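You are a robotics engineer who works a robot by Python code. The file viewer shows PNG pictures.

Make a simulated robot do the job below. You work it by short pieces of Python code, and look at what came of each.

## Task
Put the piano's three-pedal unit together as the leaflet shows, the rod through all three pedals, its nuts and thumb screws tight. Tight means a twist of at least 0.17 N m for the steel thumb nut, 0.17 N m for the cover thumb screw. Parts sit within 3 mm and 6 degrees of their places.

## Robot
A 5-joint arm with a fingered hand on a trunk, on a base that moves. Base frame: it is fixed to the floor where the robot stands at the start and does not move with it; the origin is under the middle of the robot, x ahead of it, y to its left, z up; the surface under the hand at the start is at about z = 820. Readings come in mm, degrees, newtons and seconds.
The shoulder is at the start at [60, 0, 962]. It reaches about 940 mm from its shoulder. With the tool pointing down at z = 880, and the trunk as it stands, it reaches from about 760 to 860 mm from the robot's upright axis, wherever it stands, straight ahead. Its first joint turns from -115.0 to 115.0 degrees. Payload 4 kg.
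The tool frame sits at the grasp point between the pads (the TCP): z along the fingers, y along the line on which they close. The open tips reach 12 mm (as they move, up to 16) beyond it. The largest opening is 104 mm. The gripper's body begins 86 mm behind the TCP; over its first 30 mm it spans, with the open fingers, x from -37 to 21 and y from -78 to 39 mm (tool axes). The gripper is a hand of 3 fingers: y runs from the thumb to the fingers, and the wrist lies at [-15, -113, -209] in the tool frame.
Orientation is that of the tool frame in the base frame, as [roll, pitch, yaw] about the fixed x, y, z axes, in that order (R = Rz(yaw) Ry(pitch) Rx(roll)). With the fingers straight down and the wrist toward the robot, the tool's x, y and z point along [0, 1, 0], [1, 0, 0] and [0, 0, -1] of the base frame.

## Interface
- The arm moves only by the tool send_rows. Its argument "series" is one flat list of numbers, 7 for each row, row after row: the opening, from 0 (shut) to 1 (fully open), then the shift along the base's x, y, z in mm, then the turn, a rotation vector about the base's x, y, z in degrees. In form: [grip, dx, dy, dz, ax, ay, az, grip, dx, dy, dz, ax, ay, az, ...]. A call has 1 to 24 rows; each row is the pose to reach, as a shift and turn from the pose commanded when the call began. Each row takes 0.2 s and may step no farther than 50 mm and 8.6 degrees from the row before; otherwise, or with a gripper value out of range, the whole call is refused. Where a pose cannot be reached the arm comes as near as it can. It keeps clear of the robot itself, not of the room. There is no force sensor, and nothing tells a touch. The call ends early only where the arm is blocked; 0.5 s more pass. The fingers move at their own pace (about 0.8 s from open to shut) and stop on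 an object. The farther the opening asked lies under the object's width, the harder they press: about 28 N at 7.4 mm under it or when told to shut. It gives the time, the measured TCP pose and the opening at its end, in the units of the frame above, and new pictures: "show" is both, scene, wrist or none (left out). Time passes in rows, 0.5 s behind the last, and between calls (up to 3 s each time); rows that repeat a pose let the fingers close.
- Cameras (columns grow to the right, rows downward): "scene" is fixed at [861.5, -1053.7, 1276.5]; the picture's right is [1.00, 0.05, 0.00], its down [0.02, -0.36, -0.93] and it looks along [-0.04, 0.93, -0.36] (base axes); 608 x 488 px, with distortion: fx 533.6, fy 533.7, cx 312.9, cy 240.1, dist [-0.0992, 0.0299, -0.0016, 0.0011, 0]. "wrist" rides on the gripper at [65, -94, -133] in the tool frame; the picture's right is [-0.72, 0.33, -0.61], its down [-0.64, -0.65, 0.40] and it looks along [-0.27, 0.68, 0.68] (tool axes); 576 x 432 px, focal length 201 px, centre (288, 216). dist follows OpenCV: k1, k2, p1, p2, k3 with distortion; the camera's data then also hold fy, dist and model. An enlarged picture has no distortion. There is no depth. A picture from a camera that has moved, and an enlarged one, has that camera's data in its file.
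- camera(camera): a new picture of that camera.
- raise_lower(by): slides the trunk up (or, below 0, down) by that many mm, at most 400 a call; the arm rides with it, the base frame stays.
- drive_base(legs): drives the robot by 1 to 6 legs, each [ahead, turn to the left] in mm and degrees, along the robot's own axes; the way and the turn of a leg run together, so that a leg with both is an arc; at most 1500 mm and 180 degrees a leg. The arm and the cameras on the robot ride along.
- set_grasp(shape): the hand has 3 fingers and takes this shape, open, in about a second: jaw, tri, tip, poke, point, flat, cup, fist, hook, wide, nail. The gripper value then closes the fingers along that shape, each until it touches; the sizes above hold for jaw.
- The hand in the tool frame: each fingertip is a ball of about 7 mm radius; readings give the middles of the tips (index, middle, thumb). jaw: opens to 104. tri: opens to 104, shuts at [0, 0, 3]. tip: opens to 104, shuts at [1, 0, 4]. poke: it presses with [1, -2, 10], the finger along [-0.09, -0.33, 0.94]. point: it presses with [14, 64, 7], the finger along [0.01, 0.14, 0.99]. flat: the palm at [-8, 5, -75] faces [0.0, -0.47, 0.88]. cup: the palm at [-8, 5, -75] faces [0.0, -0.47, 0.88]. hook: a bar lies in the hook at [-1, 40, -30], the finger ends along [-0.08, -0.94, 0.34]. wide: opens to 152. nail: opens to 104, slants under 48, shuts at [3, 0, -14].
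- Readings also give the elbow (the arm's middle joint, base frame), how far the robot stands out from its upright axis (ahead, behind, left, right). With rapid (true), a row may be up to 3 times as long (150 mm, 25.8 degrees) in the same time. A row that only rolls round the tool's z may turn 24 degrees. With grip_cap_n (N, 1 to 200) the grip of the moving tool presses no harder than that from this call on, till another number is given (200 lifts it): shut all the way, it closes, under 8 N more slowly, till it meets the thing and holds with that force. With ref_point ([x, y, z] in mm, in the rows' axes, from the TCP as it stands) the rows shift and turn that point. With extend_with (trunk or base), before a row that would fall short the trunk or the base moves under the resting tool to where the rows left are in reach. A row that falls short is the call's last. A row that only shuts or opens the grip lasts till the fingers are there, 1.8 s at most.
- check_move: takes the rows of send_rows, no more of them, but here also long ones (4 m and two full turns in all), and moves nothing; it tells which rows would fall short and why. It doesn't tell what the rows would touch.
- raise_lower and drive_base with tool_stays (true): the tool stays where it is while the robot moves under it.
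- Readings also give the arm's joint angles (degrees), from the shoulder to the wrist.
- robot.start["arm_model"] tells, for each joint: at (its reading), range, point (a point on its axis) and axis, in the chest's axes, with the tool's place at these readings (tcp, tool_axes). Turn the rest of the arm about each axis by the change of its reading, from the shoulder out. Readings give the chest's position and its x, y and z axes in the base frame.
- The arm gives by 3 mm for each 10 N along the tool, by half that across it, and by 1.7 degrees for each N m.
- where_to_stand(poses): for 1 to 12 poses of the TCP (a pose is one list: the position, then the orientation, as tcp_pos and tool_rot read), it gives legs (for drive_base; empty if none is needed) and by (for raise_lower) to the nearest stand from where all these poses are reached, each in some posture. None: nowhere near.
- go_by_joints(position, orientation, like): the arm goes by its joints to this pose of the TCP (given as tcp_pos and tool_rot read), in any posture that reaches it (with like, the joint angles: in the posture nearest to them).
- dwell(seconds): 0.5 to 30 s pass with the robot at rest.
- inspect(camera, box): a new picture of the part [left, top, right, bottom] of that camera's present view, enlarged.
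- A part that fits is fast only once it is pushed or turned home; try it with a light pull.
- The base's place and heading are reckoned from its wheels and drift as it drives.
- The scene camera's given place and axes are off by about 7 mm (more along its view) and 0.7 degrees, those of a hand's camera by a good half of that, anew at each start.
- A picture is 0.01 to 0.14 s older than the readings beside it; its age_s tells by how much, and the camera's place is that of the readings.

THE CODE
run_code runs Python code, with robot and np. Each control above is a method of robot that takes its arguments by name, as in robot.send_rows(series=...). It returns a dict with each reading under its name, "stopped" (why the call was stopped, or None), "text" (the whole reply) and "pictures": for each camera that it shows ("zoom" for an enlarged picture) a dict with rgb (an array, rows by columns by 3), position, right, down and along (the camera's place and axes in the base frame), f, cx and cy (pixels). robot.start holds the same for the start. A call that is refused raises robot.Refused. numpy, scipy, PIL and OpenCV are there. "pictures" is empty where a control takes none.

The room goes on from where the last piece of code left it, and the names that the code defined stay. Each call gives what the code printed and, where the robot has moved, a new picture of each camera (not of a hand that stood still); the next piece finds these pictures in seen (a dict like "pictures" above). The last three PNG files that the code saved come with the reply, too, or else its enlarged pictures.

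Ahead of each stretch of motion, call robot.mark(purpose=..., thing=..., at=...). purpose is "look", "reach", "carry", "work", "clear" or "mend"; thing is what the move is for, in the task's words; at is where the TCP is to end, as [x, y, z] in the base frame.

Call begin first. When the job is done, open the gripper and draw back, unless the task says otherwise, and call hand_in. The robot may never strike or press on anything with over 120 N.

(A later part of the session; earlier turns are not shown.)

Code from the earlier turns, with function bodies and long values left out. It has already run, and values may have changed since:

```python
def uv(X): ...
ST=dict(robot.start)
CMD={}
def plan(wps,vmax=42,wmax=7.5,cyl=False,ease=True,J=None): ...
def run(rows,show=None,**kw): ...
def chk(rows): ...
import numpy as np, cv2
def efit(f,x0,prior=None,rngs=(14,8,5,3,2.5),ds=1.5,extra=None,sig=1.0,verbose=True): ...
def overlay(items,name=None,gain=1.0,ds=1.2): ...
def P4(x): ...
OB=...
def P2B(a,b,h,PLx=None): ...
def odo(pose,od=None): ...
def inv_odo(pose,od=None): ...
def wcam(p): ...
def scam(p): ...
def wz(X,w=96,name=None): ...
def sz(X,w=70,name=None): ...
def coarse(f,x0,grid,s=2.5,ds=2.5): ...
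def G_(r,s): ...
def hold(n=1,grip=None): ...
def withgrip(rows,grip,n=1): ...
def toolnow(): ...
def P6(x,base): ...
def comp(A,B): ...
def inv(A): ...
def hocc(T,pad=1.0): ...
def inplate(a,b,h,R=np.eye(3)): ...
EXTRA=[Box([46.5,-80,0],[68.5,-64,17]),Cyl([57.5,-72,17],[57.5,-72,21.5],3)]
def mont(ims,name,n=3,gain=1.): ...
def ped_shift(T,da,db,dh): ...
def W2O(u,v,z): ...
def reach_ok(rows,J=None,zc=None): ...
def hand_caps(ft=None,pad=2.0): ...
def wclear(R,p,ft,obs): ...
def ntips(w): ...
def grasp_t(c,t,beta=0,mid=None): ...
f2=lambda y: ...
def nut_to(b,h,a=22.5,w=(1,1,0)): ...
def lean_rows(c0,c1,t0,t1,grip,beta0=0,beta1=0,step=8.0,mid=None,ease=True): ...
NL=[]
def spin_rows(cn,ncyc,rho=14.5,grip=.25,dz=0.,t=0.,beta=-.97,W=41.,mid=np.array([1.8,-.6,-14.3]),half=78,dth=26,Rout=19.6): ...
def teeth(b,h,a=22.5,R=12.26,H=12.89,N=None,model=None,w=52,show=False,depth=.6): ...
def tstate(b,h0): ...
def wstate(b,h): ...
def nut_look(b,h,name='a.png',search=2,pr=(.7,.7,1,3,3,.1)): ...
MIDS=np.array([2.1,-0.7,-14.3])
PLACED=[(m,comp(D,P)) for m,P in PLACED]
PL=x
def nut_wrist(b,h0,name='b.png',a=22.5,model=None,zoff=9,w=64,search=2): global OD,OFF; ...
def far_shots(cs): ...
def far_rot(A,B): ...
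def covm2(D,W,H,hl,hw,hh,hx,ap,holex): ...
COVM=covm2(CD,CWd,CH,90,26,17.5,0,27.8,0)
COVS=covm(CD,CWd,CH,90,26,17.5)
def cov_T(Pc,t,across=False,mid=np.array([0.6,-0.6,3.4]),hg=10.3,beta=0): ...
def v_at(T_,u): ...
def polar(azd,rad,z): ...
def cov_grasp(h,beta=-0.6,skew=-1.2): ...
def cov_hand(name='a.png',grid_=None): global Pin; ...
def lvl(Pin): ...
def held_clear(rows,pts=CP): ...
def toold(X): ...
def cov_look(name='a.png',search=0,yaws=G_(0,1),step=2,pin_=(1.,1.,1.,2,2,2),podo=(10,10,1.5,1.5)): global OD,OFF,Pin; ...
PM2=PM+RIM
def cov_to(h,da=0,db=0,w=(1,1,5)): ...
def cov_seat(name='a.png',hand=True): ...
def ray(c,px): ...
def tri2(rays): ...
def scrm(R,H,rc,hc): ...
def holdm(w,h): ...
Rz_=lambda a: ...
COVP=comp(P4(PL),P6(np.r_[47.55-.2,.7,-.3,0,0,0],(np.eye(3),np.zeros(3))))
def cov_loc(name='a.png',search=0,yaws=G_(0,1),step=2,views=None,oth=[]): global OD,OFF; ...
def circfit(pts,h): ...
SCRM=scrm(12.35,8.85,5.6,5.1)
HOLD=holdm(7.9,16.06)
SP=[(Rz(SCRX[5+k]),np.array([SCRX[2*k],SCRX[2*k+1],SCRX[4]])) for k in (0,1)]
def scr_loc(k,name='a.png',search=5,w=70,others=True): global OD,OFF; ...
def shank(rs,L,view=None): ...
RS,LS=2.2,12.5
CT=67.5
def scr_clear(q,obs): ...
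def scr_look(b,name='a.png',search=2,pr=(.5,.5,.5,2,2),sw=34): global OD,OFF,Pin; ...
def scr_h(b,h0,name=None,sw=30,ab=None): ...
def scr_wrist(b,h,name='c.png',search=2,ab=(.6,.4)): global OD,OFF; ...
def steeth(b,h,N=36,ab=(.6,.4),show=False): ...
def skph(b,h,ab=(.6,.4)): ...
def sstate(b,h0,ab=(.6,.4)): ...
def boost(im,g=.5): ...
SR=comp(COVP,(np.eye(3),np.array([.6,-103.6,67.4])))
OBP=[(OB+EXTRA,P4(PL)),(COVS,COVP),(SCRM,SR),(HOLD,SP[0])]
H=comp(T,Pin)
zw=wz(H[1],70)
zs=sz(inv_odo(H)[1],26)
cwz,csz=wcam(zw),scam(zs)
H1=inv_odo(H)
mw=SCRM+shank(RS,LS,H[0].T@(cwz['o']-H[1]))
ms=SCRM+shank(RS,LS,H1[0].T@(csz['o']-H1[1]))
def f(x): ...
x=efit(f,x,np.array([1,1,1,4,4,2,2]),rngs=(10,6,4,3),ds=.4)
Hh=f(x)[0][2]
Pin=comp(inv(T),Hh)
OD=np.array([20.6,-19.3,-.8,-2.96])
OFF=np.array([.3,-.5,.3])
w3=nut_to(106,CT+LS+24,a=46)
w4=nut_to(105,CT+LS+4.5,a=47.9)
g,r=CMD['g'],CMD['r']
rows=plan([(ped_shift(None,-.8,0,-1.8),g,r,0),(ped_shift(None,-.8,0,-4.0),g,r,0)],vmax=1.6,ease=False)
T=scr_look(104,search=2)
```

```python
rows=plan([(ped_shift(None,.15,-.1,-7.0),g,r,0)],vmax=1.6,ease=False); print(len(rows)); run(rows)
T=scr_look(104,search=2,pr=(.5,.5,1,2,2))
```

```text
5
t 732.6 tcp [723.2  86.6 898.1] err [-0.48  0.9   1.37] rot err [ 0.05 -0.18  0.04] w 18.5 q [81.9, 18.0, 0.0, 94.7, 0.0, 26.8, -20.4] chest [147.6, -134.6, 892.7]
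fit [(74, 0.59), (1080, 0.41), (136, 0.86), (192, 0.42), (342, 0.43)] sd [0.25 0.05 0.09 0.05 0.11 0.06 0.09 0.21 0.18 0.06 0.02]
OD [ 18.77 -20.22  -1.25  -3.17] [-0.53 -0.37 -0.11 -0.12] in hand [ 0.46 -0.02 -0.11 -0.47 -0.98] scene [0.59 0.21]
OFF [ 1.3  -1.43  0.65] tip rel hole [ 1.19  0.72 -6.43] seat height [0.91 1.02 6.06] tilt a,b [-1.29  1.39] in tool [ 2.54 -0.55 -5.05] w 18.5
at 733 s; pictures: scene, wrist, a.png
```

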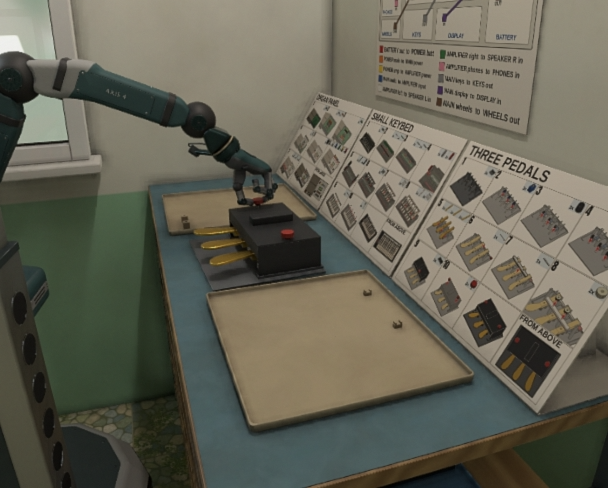

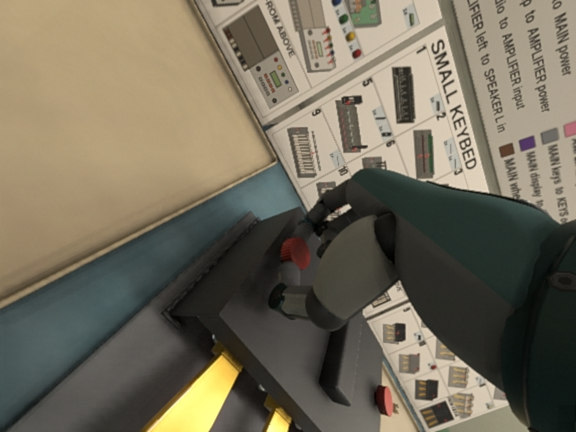

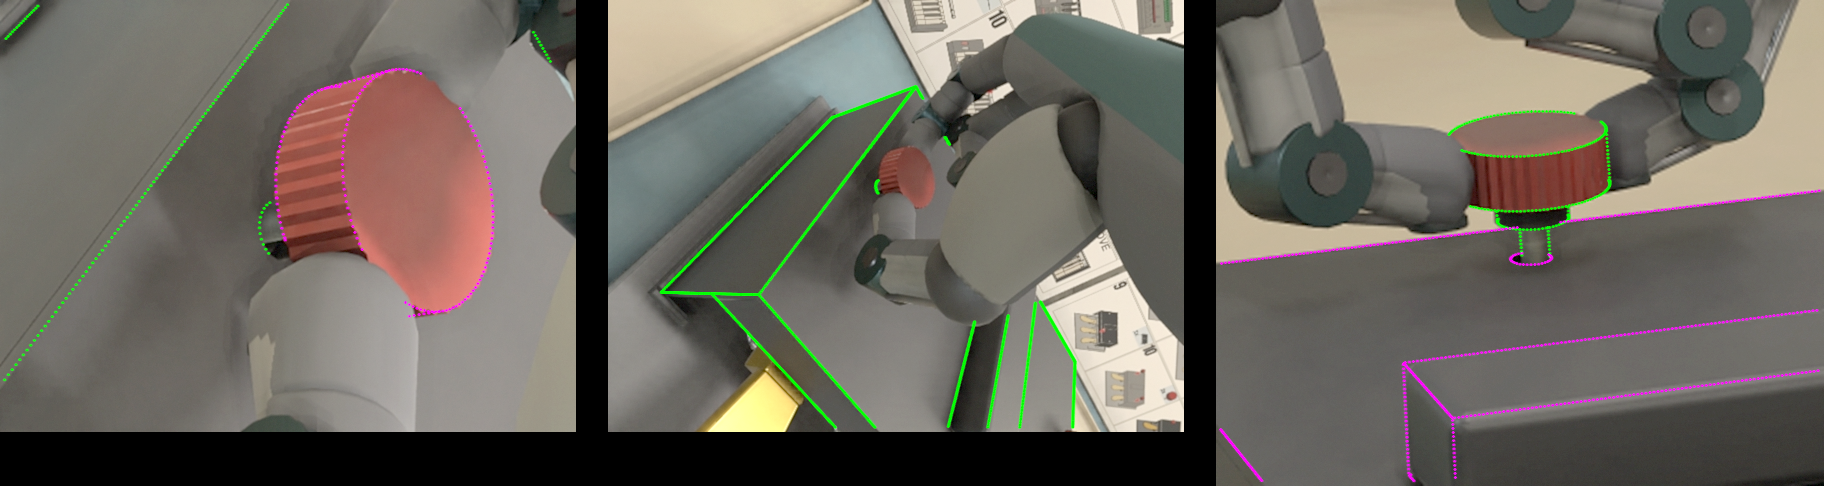

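```python
rows=plan([(ped_shift(None,-.1,-.3,-4.1),g,r,0)],vmax=1.5,ease=False); print(len(rows)); run(rows)
T=scr_look(104,search=2,pr=(.5,.5,1,2,2)); print(ST['fingertips'])
cP=CMD['p']+CMD['R']@MIDS; pv=inv(odo(COVP))[0]@(cP-OFF)+inv(odo(COVP))[1]; print('pivot in cover',pv-[0,104,67.8])
tt=np.degrees(np.arcsin(CMD['R'][2,0])); b0=-np.degrees(np.arcsin(CMD['R'][2,1])); print('t',tt,'beta',b0)
q=grasp_t(cP,tt,b0,MIDS); print(q[0]-CMD['p'],q[1]-g,q[2]-r)
ax=odo(COVP)[0]@np.array([.8,104.5,67.8])+odo(COVP)[1]
for t in (-40,-25,-12,0,15,25):
    p,g_,r_,R=grasp_t(ax+[0,0,10.3],t,-.97,mid=MIDS); print(t,wclear(R,p,ntips(19),OBP),wclear(R,p,ntips(31),[(COVS[1:],COVP)]))
```

```text
3
t 733.5 tcp [723.   86.2 894.3] err [-0.69  0.82  1.67] rot err [ 0.05 -0.18 -0.04] w 18.6 q [82.0, 18.1, 0.0, 95.1, 0.0, 26.2, -20.4] chest [147.4, -134.7, 892.7]
fit [(103, 0.75), (1016, 0.55), (132, 0.69), (179, 0.49), (359, 0.46)] sd [0.22 0.06 0.08 0.05 0.11 0.06 0.08 0.21 0.18 0.06 0.03]
OD [ 19.38 -20.08  -2.06  -3.27] [ 0.61  0.14 -0.8  -0.1 ] in hand [-0.09 -0.39  0.5  -0.03  1.76] scene [0.51 0.18]
OFF [-0.06 -0.61  0.43] tip rel hole [ 0.38 -0.59 -9.01] seat height [ 0.38 -0.58  3.49] tilt a,b [-0.03  0.08] in tool [ 2.3  -0.91 -5.51] w 18.6
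[[3.4, 15.9, -13.5], [-9.1, -2.0, -59.4], [1.0, -17.8, -14.9]]
pivot in cover [ 0.03  1.18 12.1 ]
t -13.051953624858337 beta -1.567294754080493
[-0.  0. -0.] -0.0013823461136368564 0.007360486207684147
-40 (3.1, 6) (58.6, 7)
-25 (3.1, 6) (65.6, 7)
-12 (3.1, 6) (75.1, 7)
0 (3.0, 6) (65.8, 3)
15 (2.9, 6) (53.4, 3)
25 (2.8, 6) (46.4, 3)
at 733 s; pictures: scene, wrist, a.png
```

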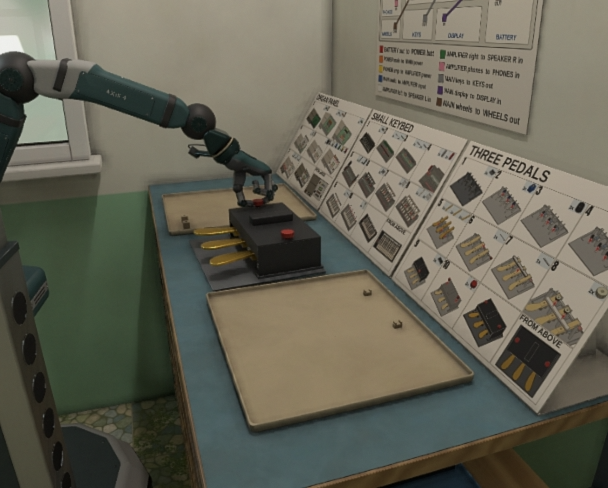

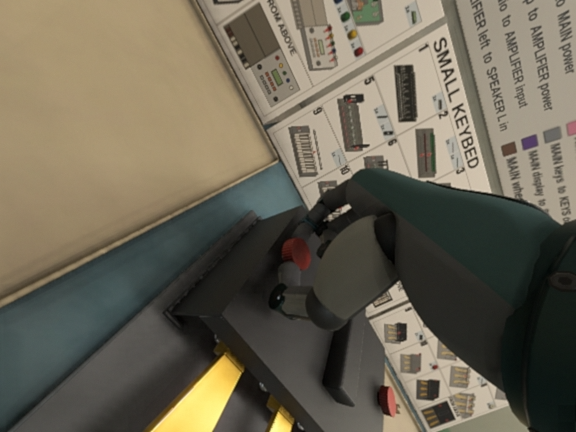

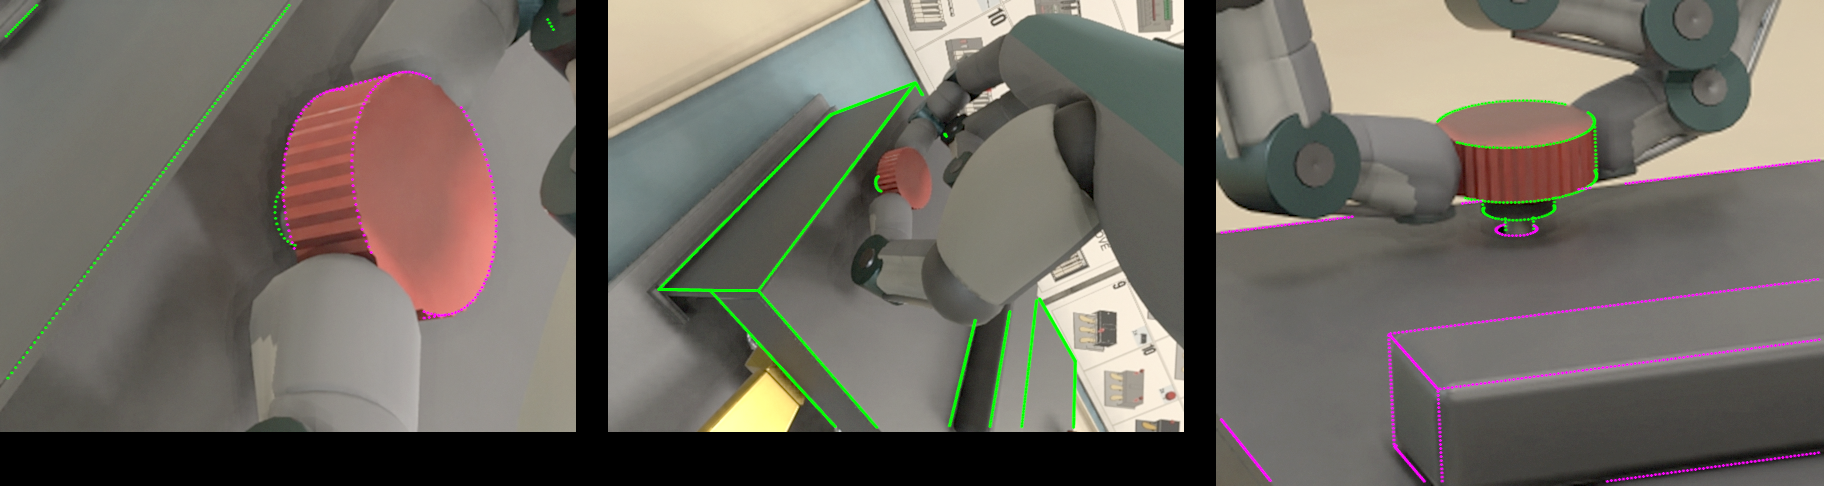

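```python
ABL=(.6,.3); h=scr_h(104,3.3,'b.png',ab=ABL)
robot.mark(purpose='work',thing='cover thumb screw',at=[float(v) for v in CMD['p']])
mA=Pin[1]+Pin[0][:,2]*8.9; print(mA); cA=CMD['p']+CMD['R']@mA
cn=cA+[0,0,2.0]
rows=lean_rows(cA,cA,tt,22,0,b0,b0,step=7.5,mid=mA); rows=withgrip(rows,.25,2); run(rows); h=scr_h(104,h,ab=ABL); print(ST['fingertips'],ST['width'])
c1=CMD['p']+CMD['R']@MIDS
rows=lean_rows(c1,cn,22,-12,.25,b0,-.97,step=8.3); run(rows); h=scr_h(104,h,ab=ABL); print(ST['fingertips'],ST['width'])
mont(NL[-3:],'a.png',gain=1.2); pv=scr_wrist(104,h,ab=ABL)
```

```text
screw a,h,tilt [ 1.21  3.22 -0.28] scene dy 0.24
[  0.3   -0.65 -14.18]
t 736.5 tcp [723.2  93.  894.6] err [0.11 0.47 1.49] rot err [-0.09  0.01  0.12] w 25.0 q [84.2, 15.6, 0.0, 101.8, 0.0, 19.0, 32.7] chest [147.6, -134.6, 892.7]
screw a,h,tilt [1.11 3.06 0.22] scene dy 0.23
[[2.6, 21.0, -13.0], [-8.8, -4.6, -48.7], [1.6, -21.2, -15.1]] 25.0
t 738.6 tcp [723.5  82.9 895.4] err [-0.82 -1.06  0.58] rot err [ 0.05 -0.09 -0.04] w 25.0 q [82.3, 18.5, 0.0, 94.0, 0.0, 27.9, -19.1] chest [147.7, -134.6, 892.7]
screw a,h,tilt [1.12 3.12 0.03] scene dy 0.24
[[2.6, 21.0, -13.0], [-8.9, -4.3, -46.6], [1.6, -21.2, -15.1]] 25.0
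OD [ 19.07 -18.58  -0.04  -3.  ] OFF [ 1.32 -2.03 -0.44] pivot rel axis [-0.03 -0.73 13.23] tips [21.39  2.87 12.26] [-20.24  -4.25  13.73]
at 739 s; pictures: scene, wrist, b.png, a.png, c.png
```

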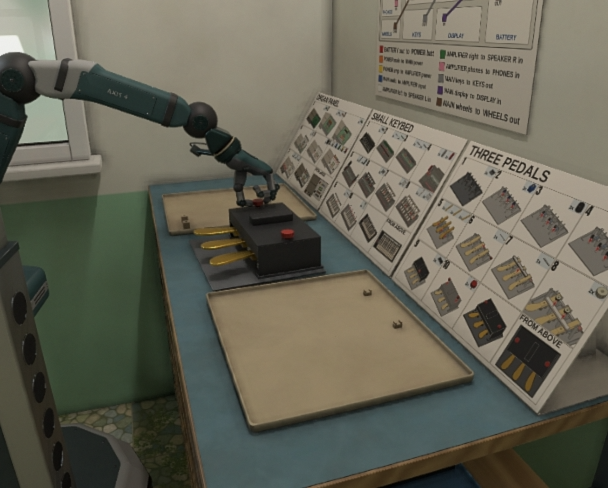

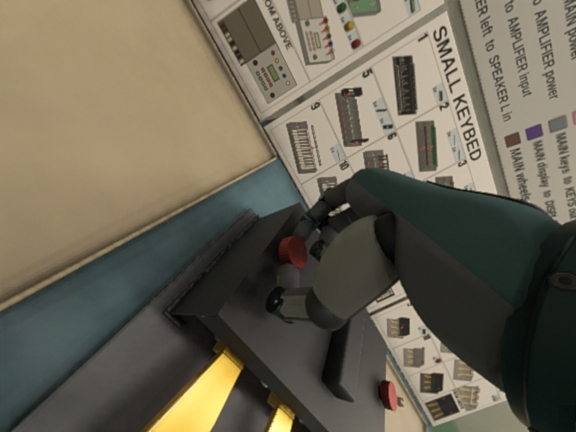

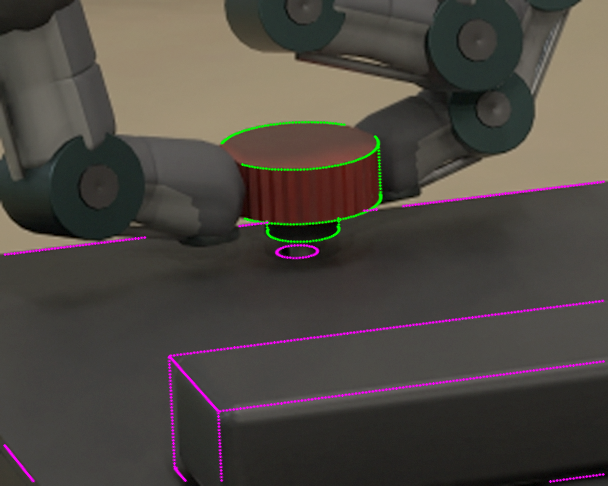

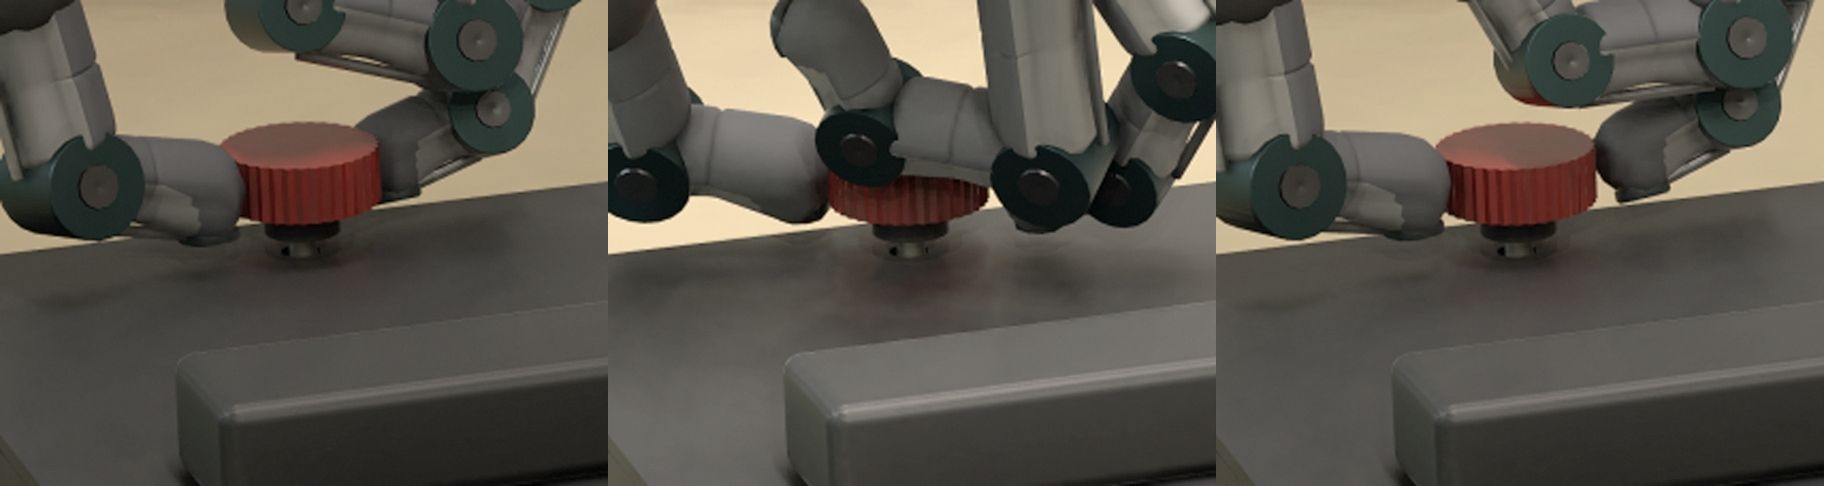

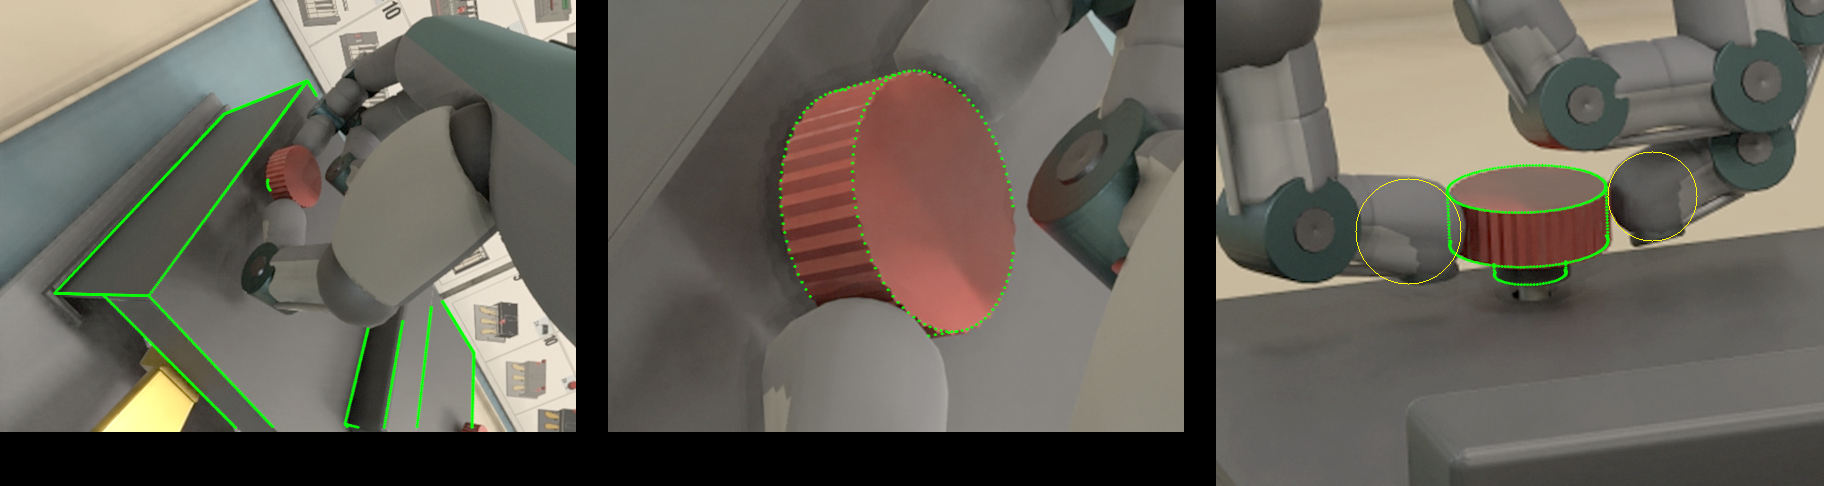

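```python
cn=cn+[0,0,-1.0]+odo(COVP)[0]@np.array([0,.5,0])
rows=spin_rows(cn,4,t=-12,mid=MIDS,dz=-1.1,rho=14.3); print(len(rows),min(wclear(q[2],q[1]-OFF,ntips(27),OBP) for q in rows),chk(rows[:24]))
run(rows); cn=cn+[0,0,-1.1]; print(ST['fingertips'],ST['width'])
h=scr_h(104,.8,ab=ABL); pv=scr_wrist(104,h,ab=ABL)
```

```text
82 (3.8, 6) ['every row is in reach']
t 756.8 tcp [723.7  83.9 892.3] err [-0.45 -0.53 -0.42] rot err [-0.05  0.08 -0.03] w 27.3 q [82.2, 18.8, 0.0, 93.8, 0.0, 27.9, -19.0] chest [146.4, -132.8, 891.7]
[[1.7, 21.2, -13.7], [-8.9, -4.3, -46.6], [2.6, -20.8, -14.9]] 27.3
screw a,h,tilt [ 2.99  0.38 -0.06] scene dy 0.24
OD [ 19.11 -19.76  -0.72  -3.53] OFF [-0.13 -1.74  0.98] pivot rel axis [-0.74  0.49 10.4 ] tips [20.94  3.61 10.21] [-20.67  -2.22  10.6 ]
at 757 s; pictures: scene, wrist, c.png
```

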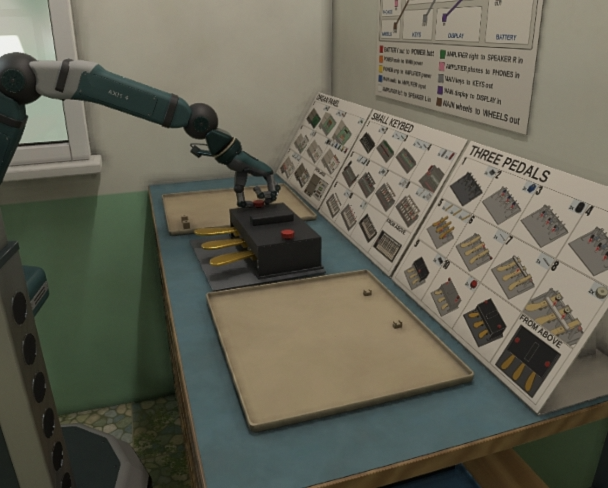

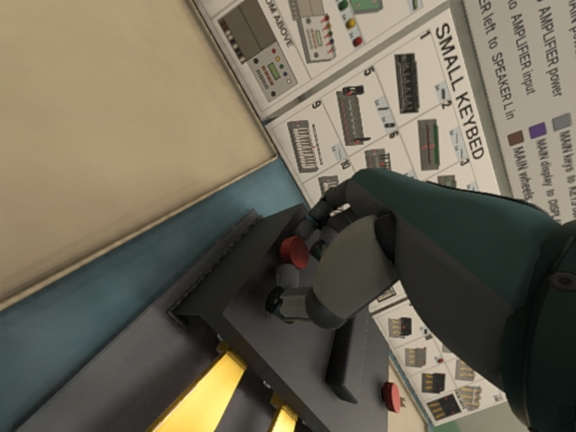

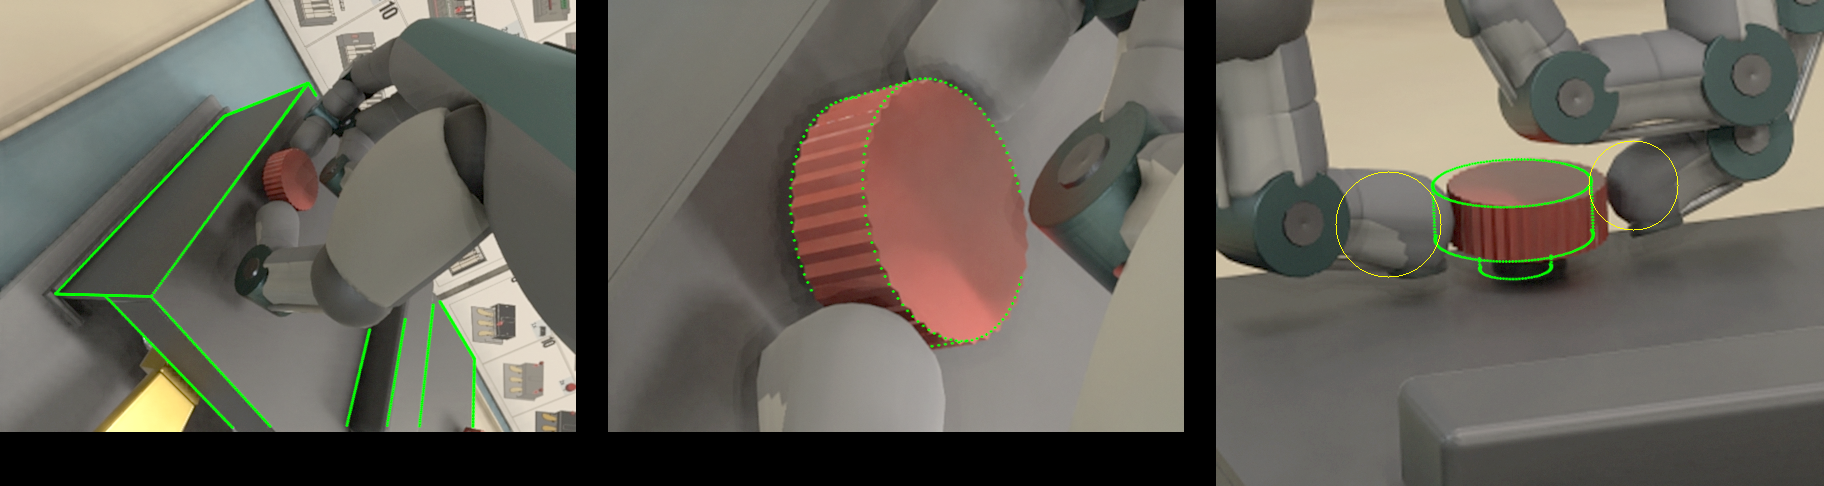

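```python
def unit_fit(name='a.png'):
    global PL,PLACED,COVP,SR,OBP
    T=toolnow(); cs=[scam(z) for z in (sz(P2B(0,-110,20),70),sz(P2B(100,-110,20),70),sz(P2B(47,40,55),90),sz(P2B(-80,20,10),90))]; oc=[(hand_caps(None,2),inv_odo(T))]
    def f(x):
        D=comp(P4(x),inv(P4(PL))); Cp=comp(D,COVP); pl=[(m,comp(D,P)) for m,P in PLACED]
        return [(c,COVM,Cp,oc+[(PM2,P4(x))]+pl) for c in cs[:3]]+[(c,PM2,P4(x),oc+[(COVM,Cp)]+pl) for c in cs]
    x=coarse(f,PL,{0:G_(3,1),1:G_(3,1),3:G_(1,.5)},s=2); x=efit(f,x,prior=np.array([5,5,.03,2]),rngs=(10,6,4,2.5),ds=2); print('plate',x,x-PL,inv(P4(PL))[0]@(x-PL)[:3]); mont(overlay(f(x)),name,n=2,gain=1.15)
    return x
xPL=unit_fit()
```

```text
fit [(166, 0.22), (99, 1.06), (614, 0.57), (101, 0.36), (101, 0.23), (16, 0.73), (23, 0.7)] sd [0.04 0.09 0.03 0.02]
plate [687.49 -10.86 828.08  23.4 ] [ 1.59 -1.64 -0.02 -0.66] [ 0.79 -2.15 -0.02]
at 757 s; pictures: a.png
```

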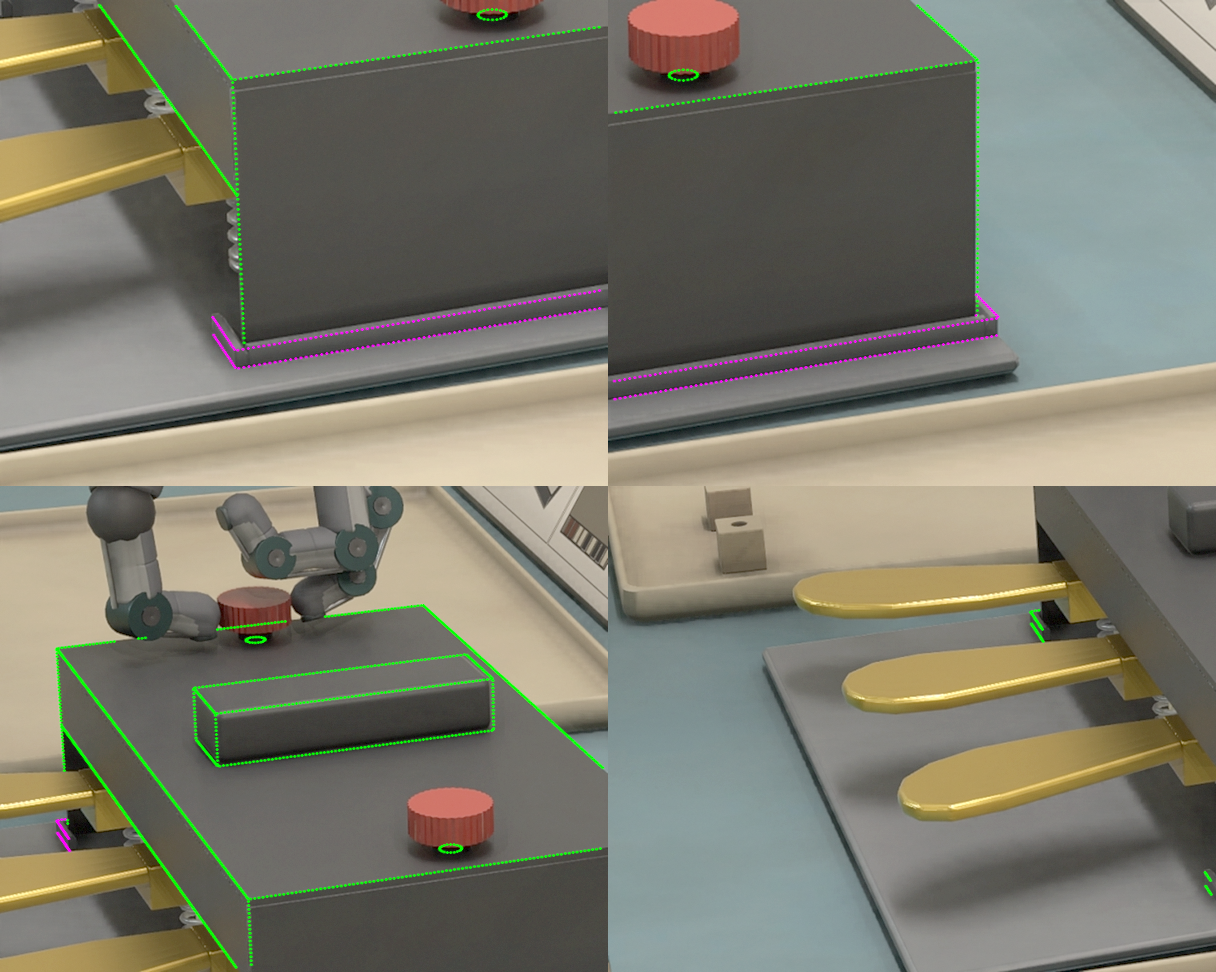

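```python
xx=xPL.copy(); xx[:3]+=P4(PL)[0]@np.array([0,.7,0]); xx[2]=PL[2]
D=comp(P4(xx),inv(P4(PL))); PLACED=[(m,comp(D,P)) for m,P in PLACED]; COVP=comp(D,COVP); SR=comp(D,SR); PL=xx
OBP=[(OB+EXTRA,P4(PL)),(COVS,COVP),(SCRM,SR),(HOLD,SP[0]),(HOLD,SP[1])]
def scr_h(b,h0,name=None,sw=30,ab=None):
    T=toolnow(); ab=ab or (.6,.4); Ps=comp(COVP,(np.eye(3),np.array([ab[0],b+ab[1],67.8+h0]))); z=sz(Ps[1]+[0,0,2-h0],sw); c=scam(z); hc=(hand_caps(None,.8),inv_odo(T))
    def f(x):
        sh=lambda P:(P[0],P[1]+c['R'][:,1]*x[2]+c['R'][:,0]*x[3]); Hs=sh(comp(Ps,P6(np.r_[x[0],0,x[1],0,0,0],(np.eye(3),np.zeros(3)))))
        return [(c,SCRM,Hs,[hc]),(c,COVM,sh(COVP),[hc,(SCRM,Hs)])]
    x=coarse(lambda x:f(x)[:1],np.array([0,0,.25,0]),{0:G_(1.5,.5),1:G_(2.5,.5)},s=2,ds=.7); x=efit(f,x,prior=np.array([1,3,.5,.3]),rngs=(8,5,3),ds=.3,verbose=False); print('screw a,h',np.round([ab[0]+x[0],h0+x[1]],2),'scene dy,dx',x[2:].round(2))
    NL.append(z['rgb'])
    if name: overlay(f(x),name,ds=.5)
    return h0+x[1]
h=scr_h(104,.6,'b.png',ab=ABL); OD[3]=-2.96; OD[:3]=[19.3,-19.5,-.7]; pv=scr_wrist(104,h,ab=ABL,search=3)
```

```text
screw a,h [-0.01  0.93] scene dy,dx [0.08 0.43]
OD [ 20.02 -18.03  -1.26  -2.79] OFF [-0.13 -1.74  0.98] pivot rel axis [-0.88  0.6  10.95] tips [20.81  3.68 10.76] [-20.82  -2.09  11.15]
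at 757 s; pictures: b.png, c.png
```

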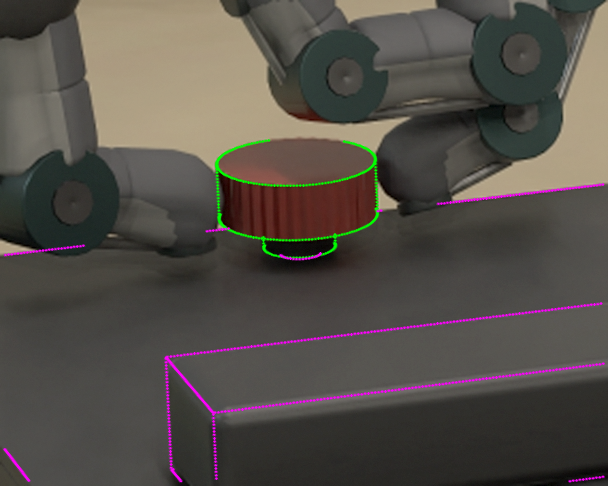

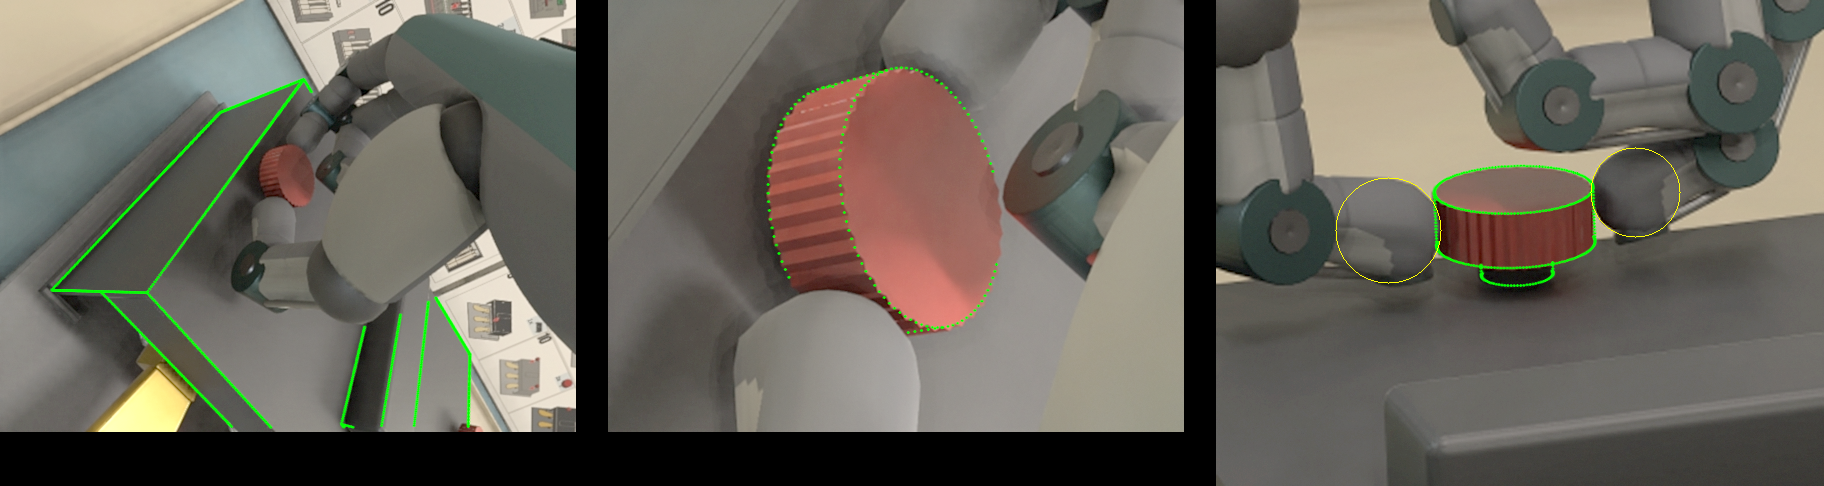

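```python
cn=cn+odo(COVP)[0]@np.array([0,-.4,0])
rows=spin_rows(cn,2,t=-12,mid=MIDS,dz=-.2,rho=14.7); run(rows); cn=cn+[0,0,-.2]; print(ST['fingertips'],ST['width'])
ABL=(.1,.3); h=scr_h(104,0,'b.png',ab=ABL); pv=scr_wrist(104,h,ab=ABL)
```

```text
t 766.2 tcp [724.8  83.7 893.2] err [ 0.53 -0.34  0.68] rot err [-0.01  0.21 -0.02] w 25.8 q [82.2, 18.7, 0.0, 93.8, 0.0, 28.1, -19.0] chest [146.6, -133.6, 893.0]
[[1.9, 20.5, -14.1], [-8.9, -4.3, -46.6], [2.2, -21.9, -13.8]] 25.8
screw a,h [-2.24 -0.4 ] scene dy,dx [-0.74 -0.08]
OD [ 17.89 -17.76   0.16  -2.08] OFF [ 0.2   0.18 -0.56] pivot rel axis [ 3.72 -3.08 10.87] tips [24.72 -0.15 10.99] [-17.23  -6.25  10.09]
at 766 s; pictures: scene, wrist, b.png, c.png
```

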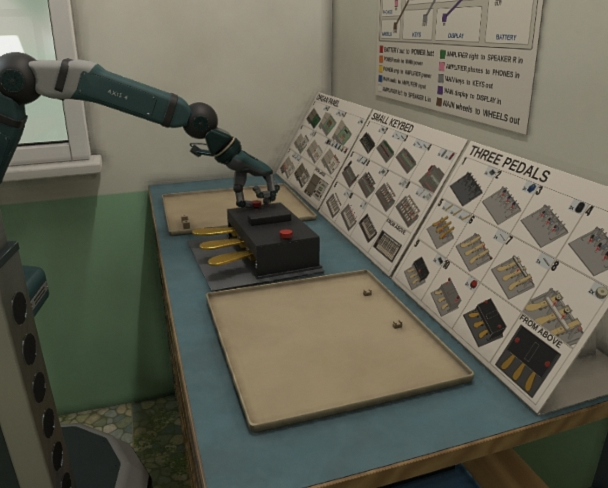

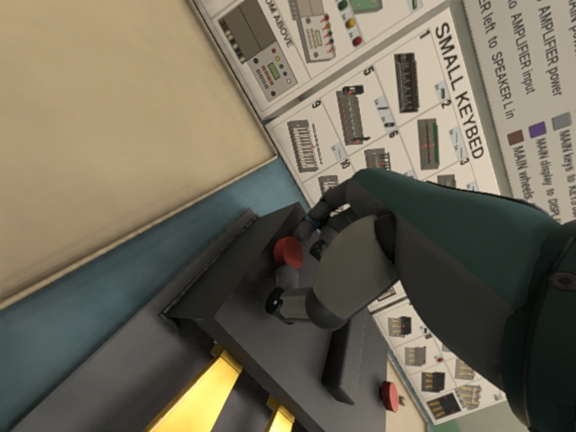

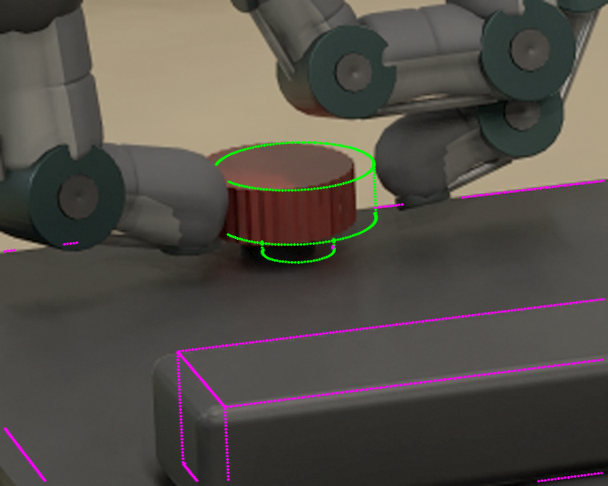

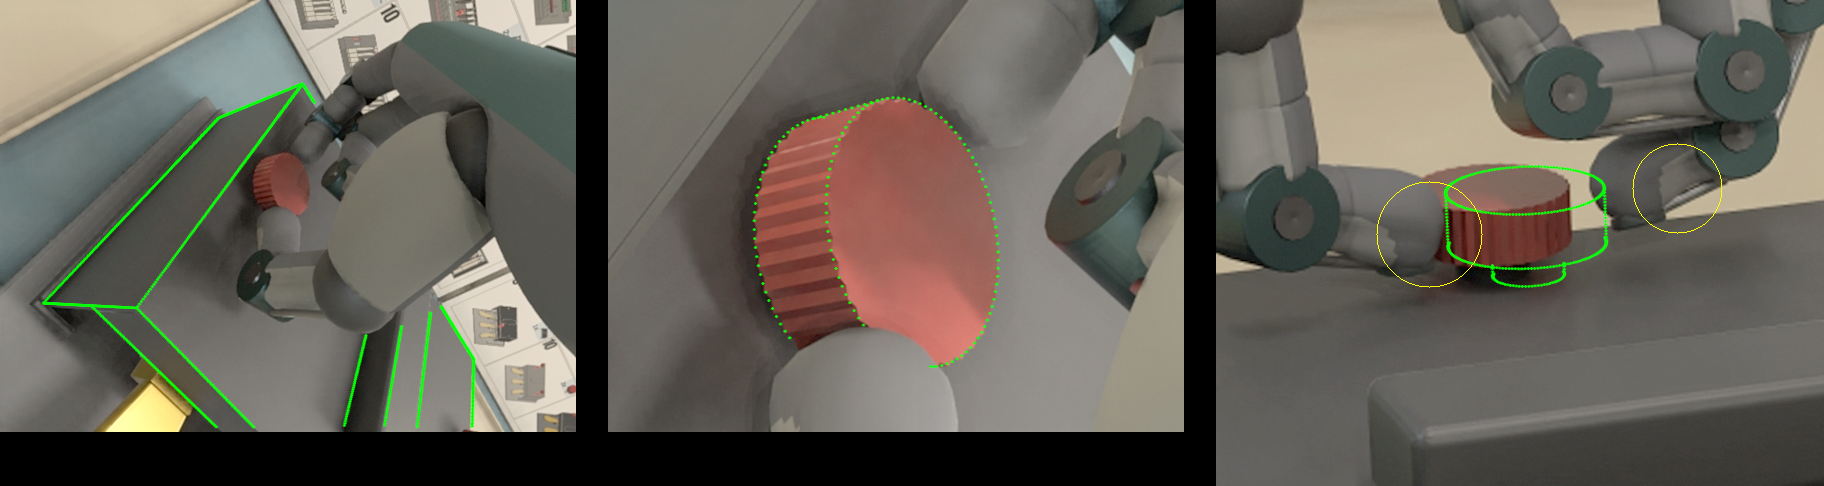

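```python
def unit_fit(name='a.png',s=3):
    T=toolnow(); cs=[scam(z) for z in (sz(P2B(0,-110,20),70),sz(P2B(100,-110,20),70),sz(P2B(47,40,55),90),sz(P2B(-80,20,10),90))]; oc=[(hand_caps(None,2),inv_odo(T))]
    def f(x):
        D=comp(P4(x),inv(P4(PL))); Cp=comp(D,COVP); pl=[(m,comp(D,P)) for m,P in PLACED]; sr=comp(D,SR)
        return [(c,COVM,Cp,oc+[(PM2,P4(x)),(SCRM,sr)]+pl) for c in cs[:3]]+[(c,PM2,P4(x),oc+[(COVM,Cp)]+pl) for c in cs]+[(cs[2],SCRM,sr,oc)]
    x=coarse(f,PL,{0:G_(s,1),1:G_(s,1),3:G_(1.5,.5)},s=2,ds=4); x=efit(f,x,prior=np.array([5,5,.03,2]),rngs=(10,6,4,2.5),ds=2); print('plate',x,x-PL,inv(P4(PL))[0]@(x-PL)[:3]); mont(overlay(f(x)),name,n=2,gain=1.15)
    return x
xPL=unit_fit(s=7)
```

```text
fit [(156, 0.36), (91, 1.16), (635, 0.44), (105, 0.25), (98, 0.4), (15, 0.93), (36, 0.72), (75, 0.56)] sd [0.04 0.09 0.03 0.02]
plate [683.11 -10.4  828.08  24.12] [-4.09 -0.18 -0.02  0.72] [-3.83  1.45 -0.02]
at 766 s; pictures: a.png
```

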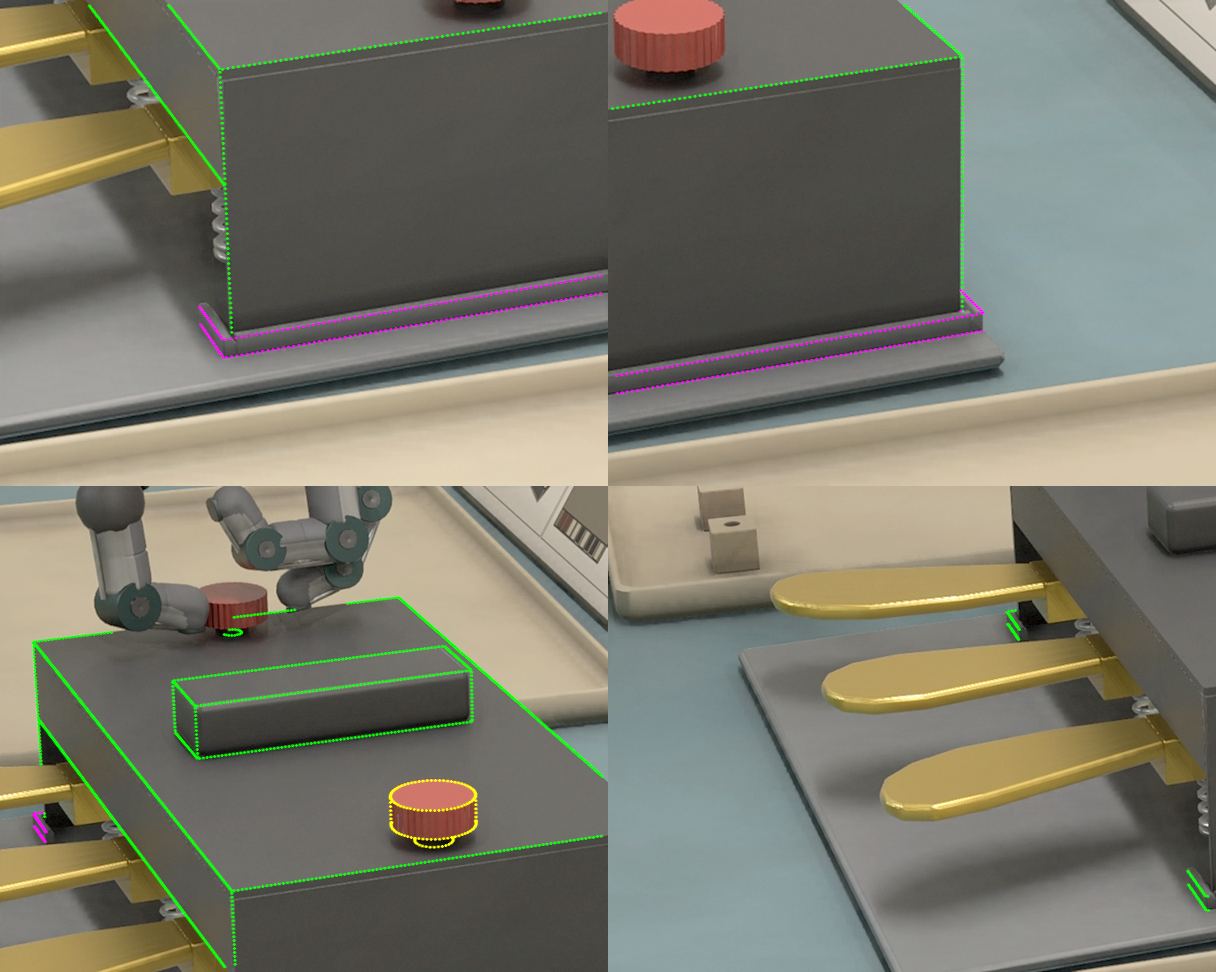

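```python
def unit_set(x):
    global PL,PLACED,COVP,SR,OBP
    xx=x.copy(); xx[:3]+=P4(PL)[0]@np.array([0,.7,0]); xx[2]=PL[2]
    D=comp(P4(xx),inv(P4(PL))); PLACED=[(m,comp(D,P)) for m,P in PLACED]; COVP=comp(D,COVP); SR=comp(D,SR); PL=xx
    OBP=[(OB+EXTRA,P4(PL)),(COVS,COVP),(SCRM,SR),(HOLD,SP[0]),(HOLD,SP[1])]
unit_set(xPL); OD=np.array([19.8,-18.5,-.5,-2.9])
h=scr_h(104,0,'b.png',ab=ABL); pv=scr_wrist(104,h,ab=ABL,search=3)
```

```text
screw a,h [ 0.1  -0.01] scene dy,dx [0.16 0.24]
OD [ 21.06 -19.1   -0.29  -2.69] OFF [ 0.2   0.18 -0.56] pivot rel axis [ 3.64 -2.99 11.33] tips [24.64 -0.11 11.44] [-17.32  -6.12  10.55]
at 766 s; pictures: b.png, c.png
```

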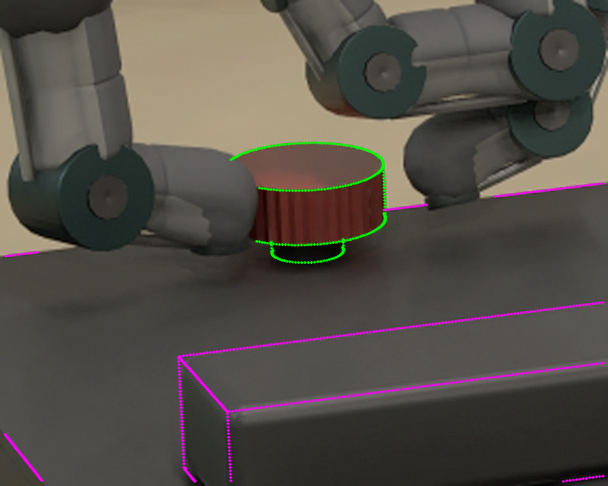

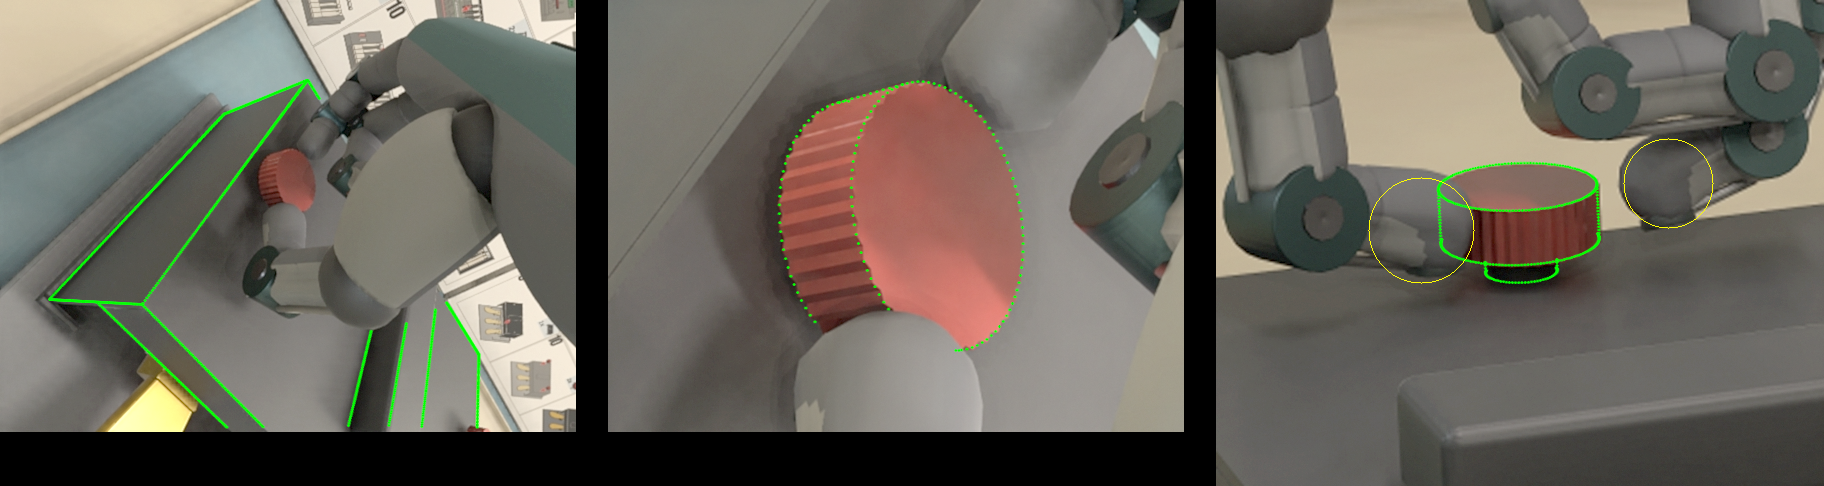

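```python
def steeth(b,h,N=36,ab=(.6,.4),show=False): return teeth(b+.7+ab[1],67.5+h,a=47.35+ab[0],R=12.35,H=13.95,N=N,model=SCRM,show=show)
Rc=odo(COVP)[0]; cT=cn+Rc@np.array([-3.6,2.9,-1.0])
rows=lean_rows(cn,cT,-12,-19,.3,-.97,-.97,step=5,ease=False)+lean_rows(cT,cT,-19,-38,.3,-.97,-.97,step=7); run(rows); print(ST['fingertips'])
pv=scr_wrist(104,h,ab=ABL,search=3); h=sstate(104,h,ABL)
```

```text
t 768.2 tcp [724.1  84.5 896. ] err [-1.57  0.38  0.91] rot err [ 0.11 -0.21  0.05] w 32.1 q [80.2, 13.6, 0.0, 106.4, 0.0, 8.0, -51.5] chest [146.8, -133.3, 893.0]
[[2.4, 22.8, -13.4], [-8.9, -4.3, -46.6], [1.6, -23.6, -16.3]]
OD [ 18.83 -19.31  -0.49  -2.83] OFF [ 1.68 -1.14 -0.23] pivot rel axis [ 0.53  1.17 10.17] tips [20.13 14.16  9.77] [-18.89 -11.05  11.57]
screw a,h [ 0.17 -0.01] scene dy,dx [0.08 0.22]
  knurl [(0.2, 2.3), (10.0, 2.7), (3.8, 0.5)] teeth (3.9, 0.059) tips [2.4, 22.8, -13.4] [1.6, -23.6, -16.3] yaw 34.5 cmd yaw 34.5
at 768 s; pictures: scene, wrist, c.png
```

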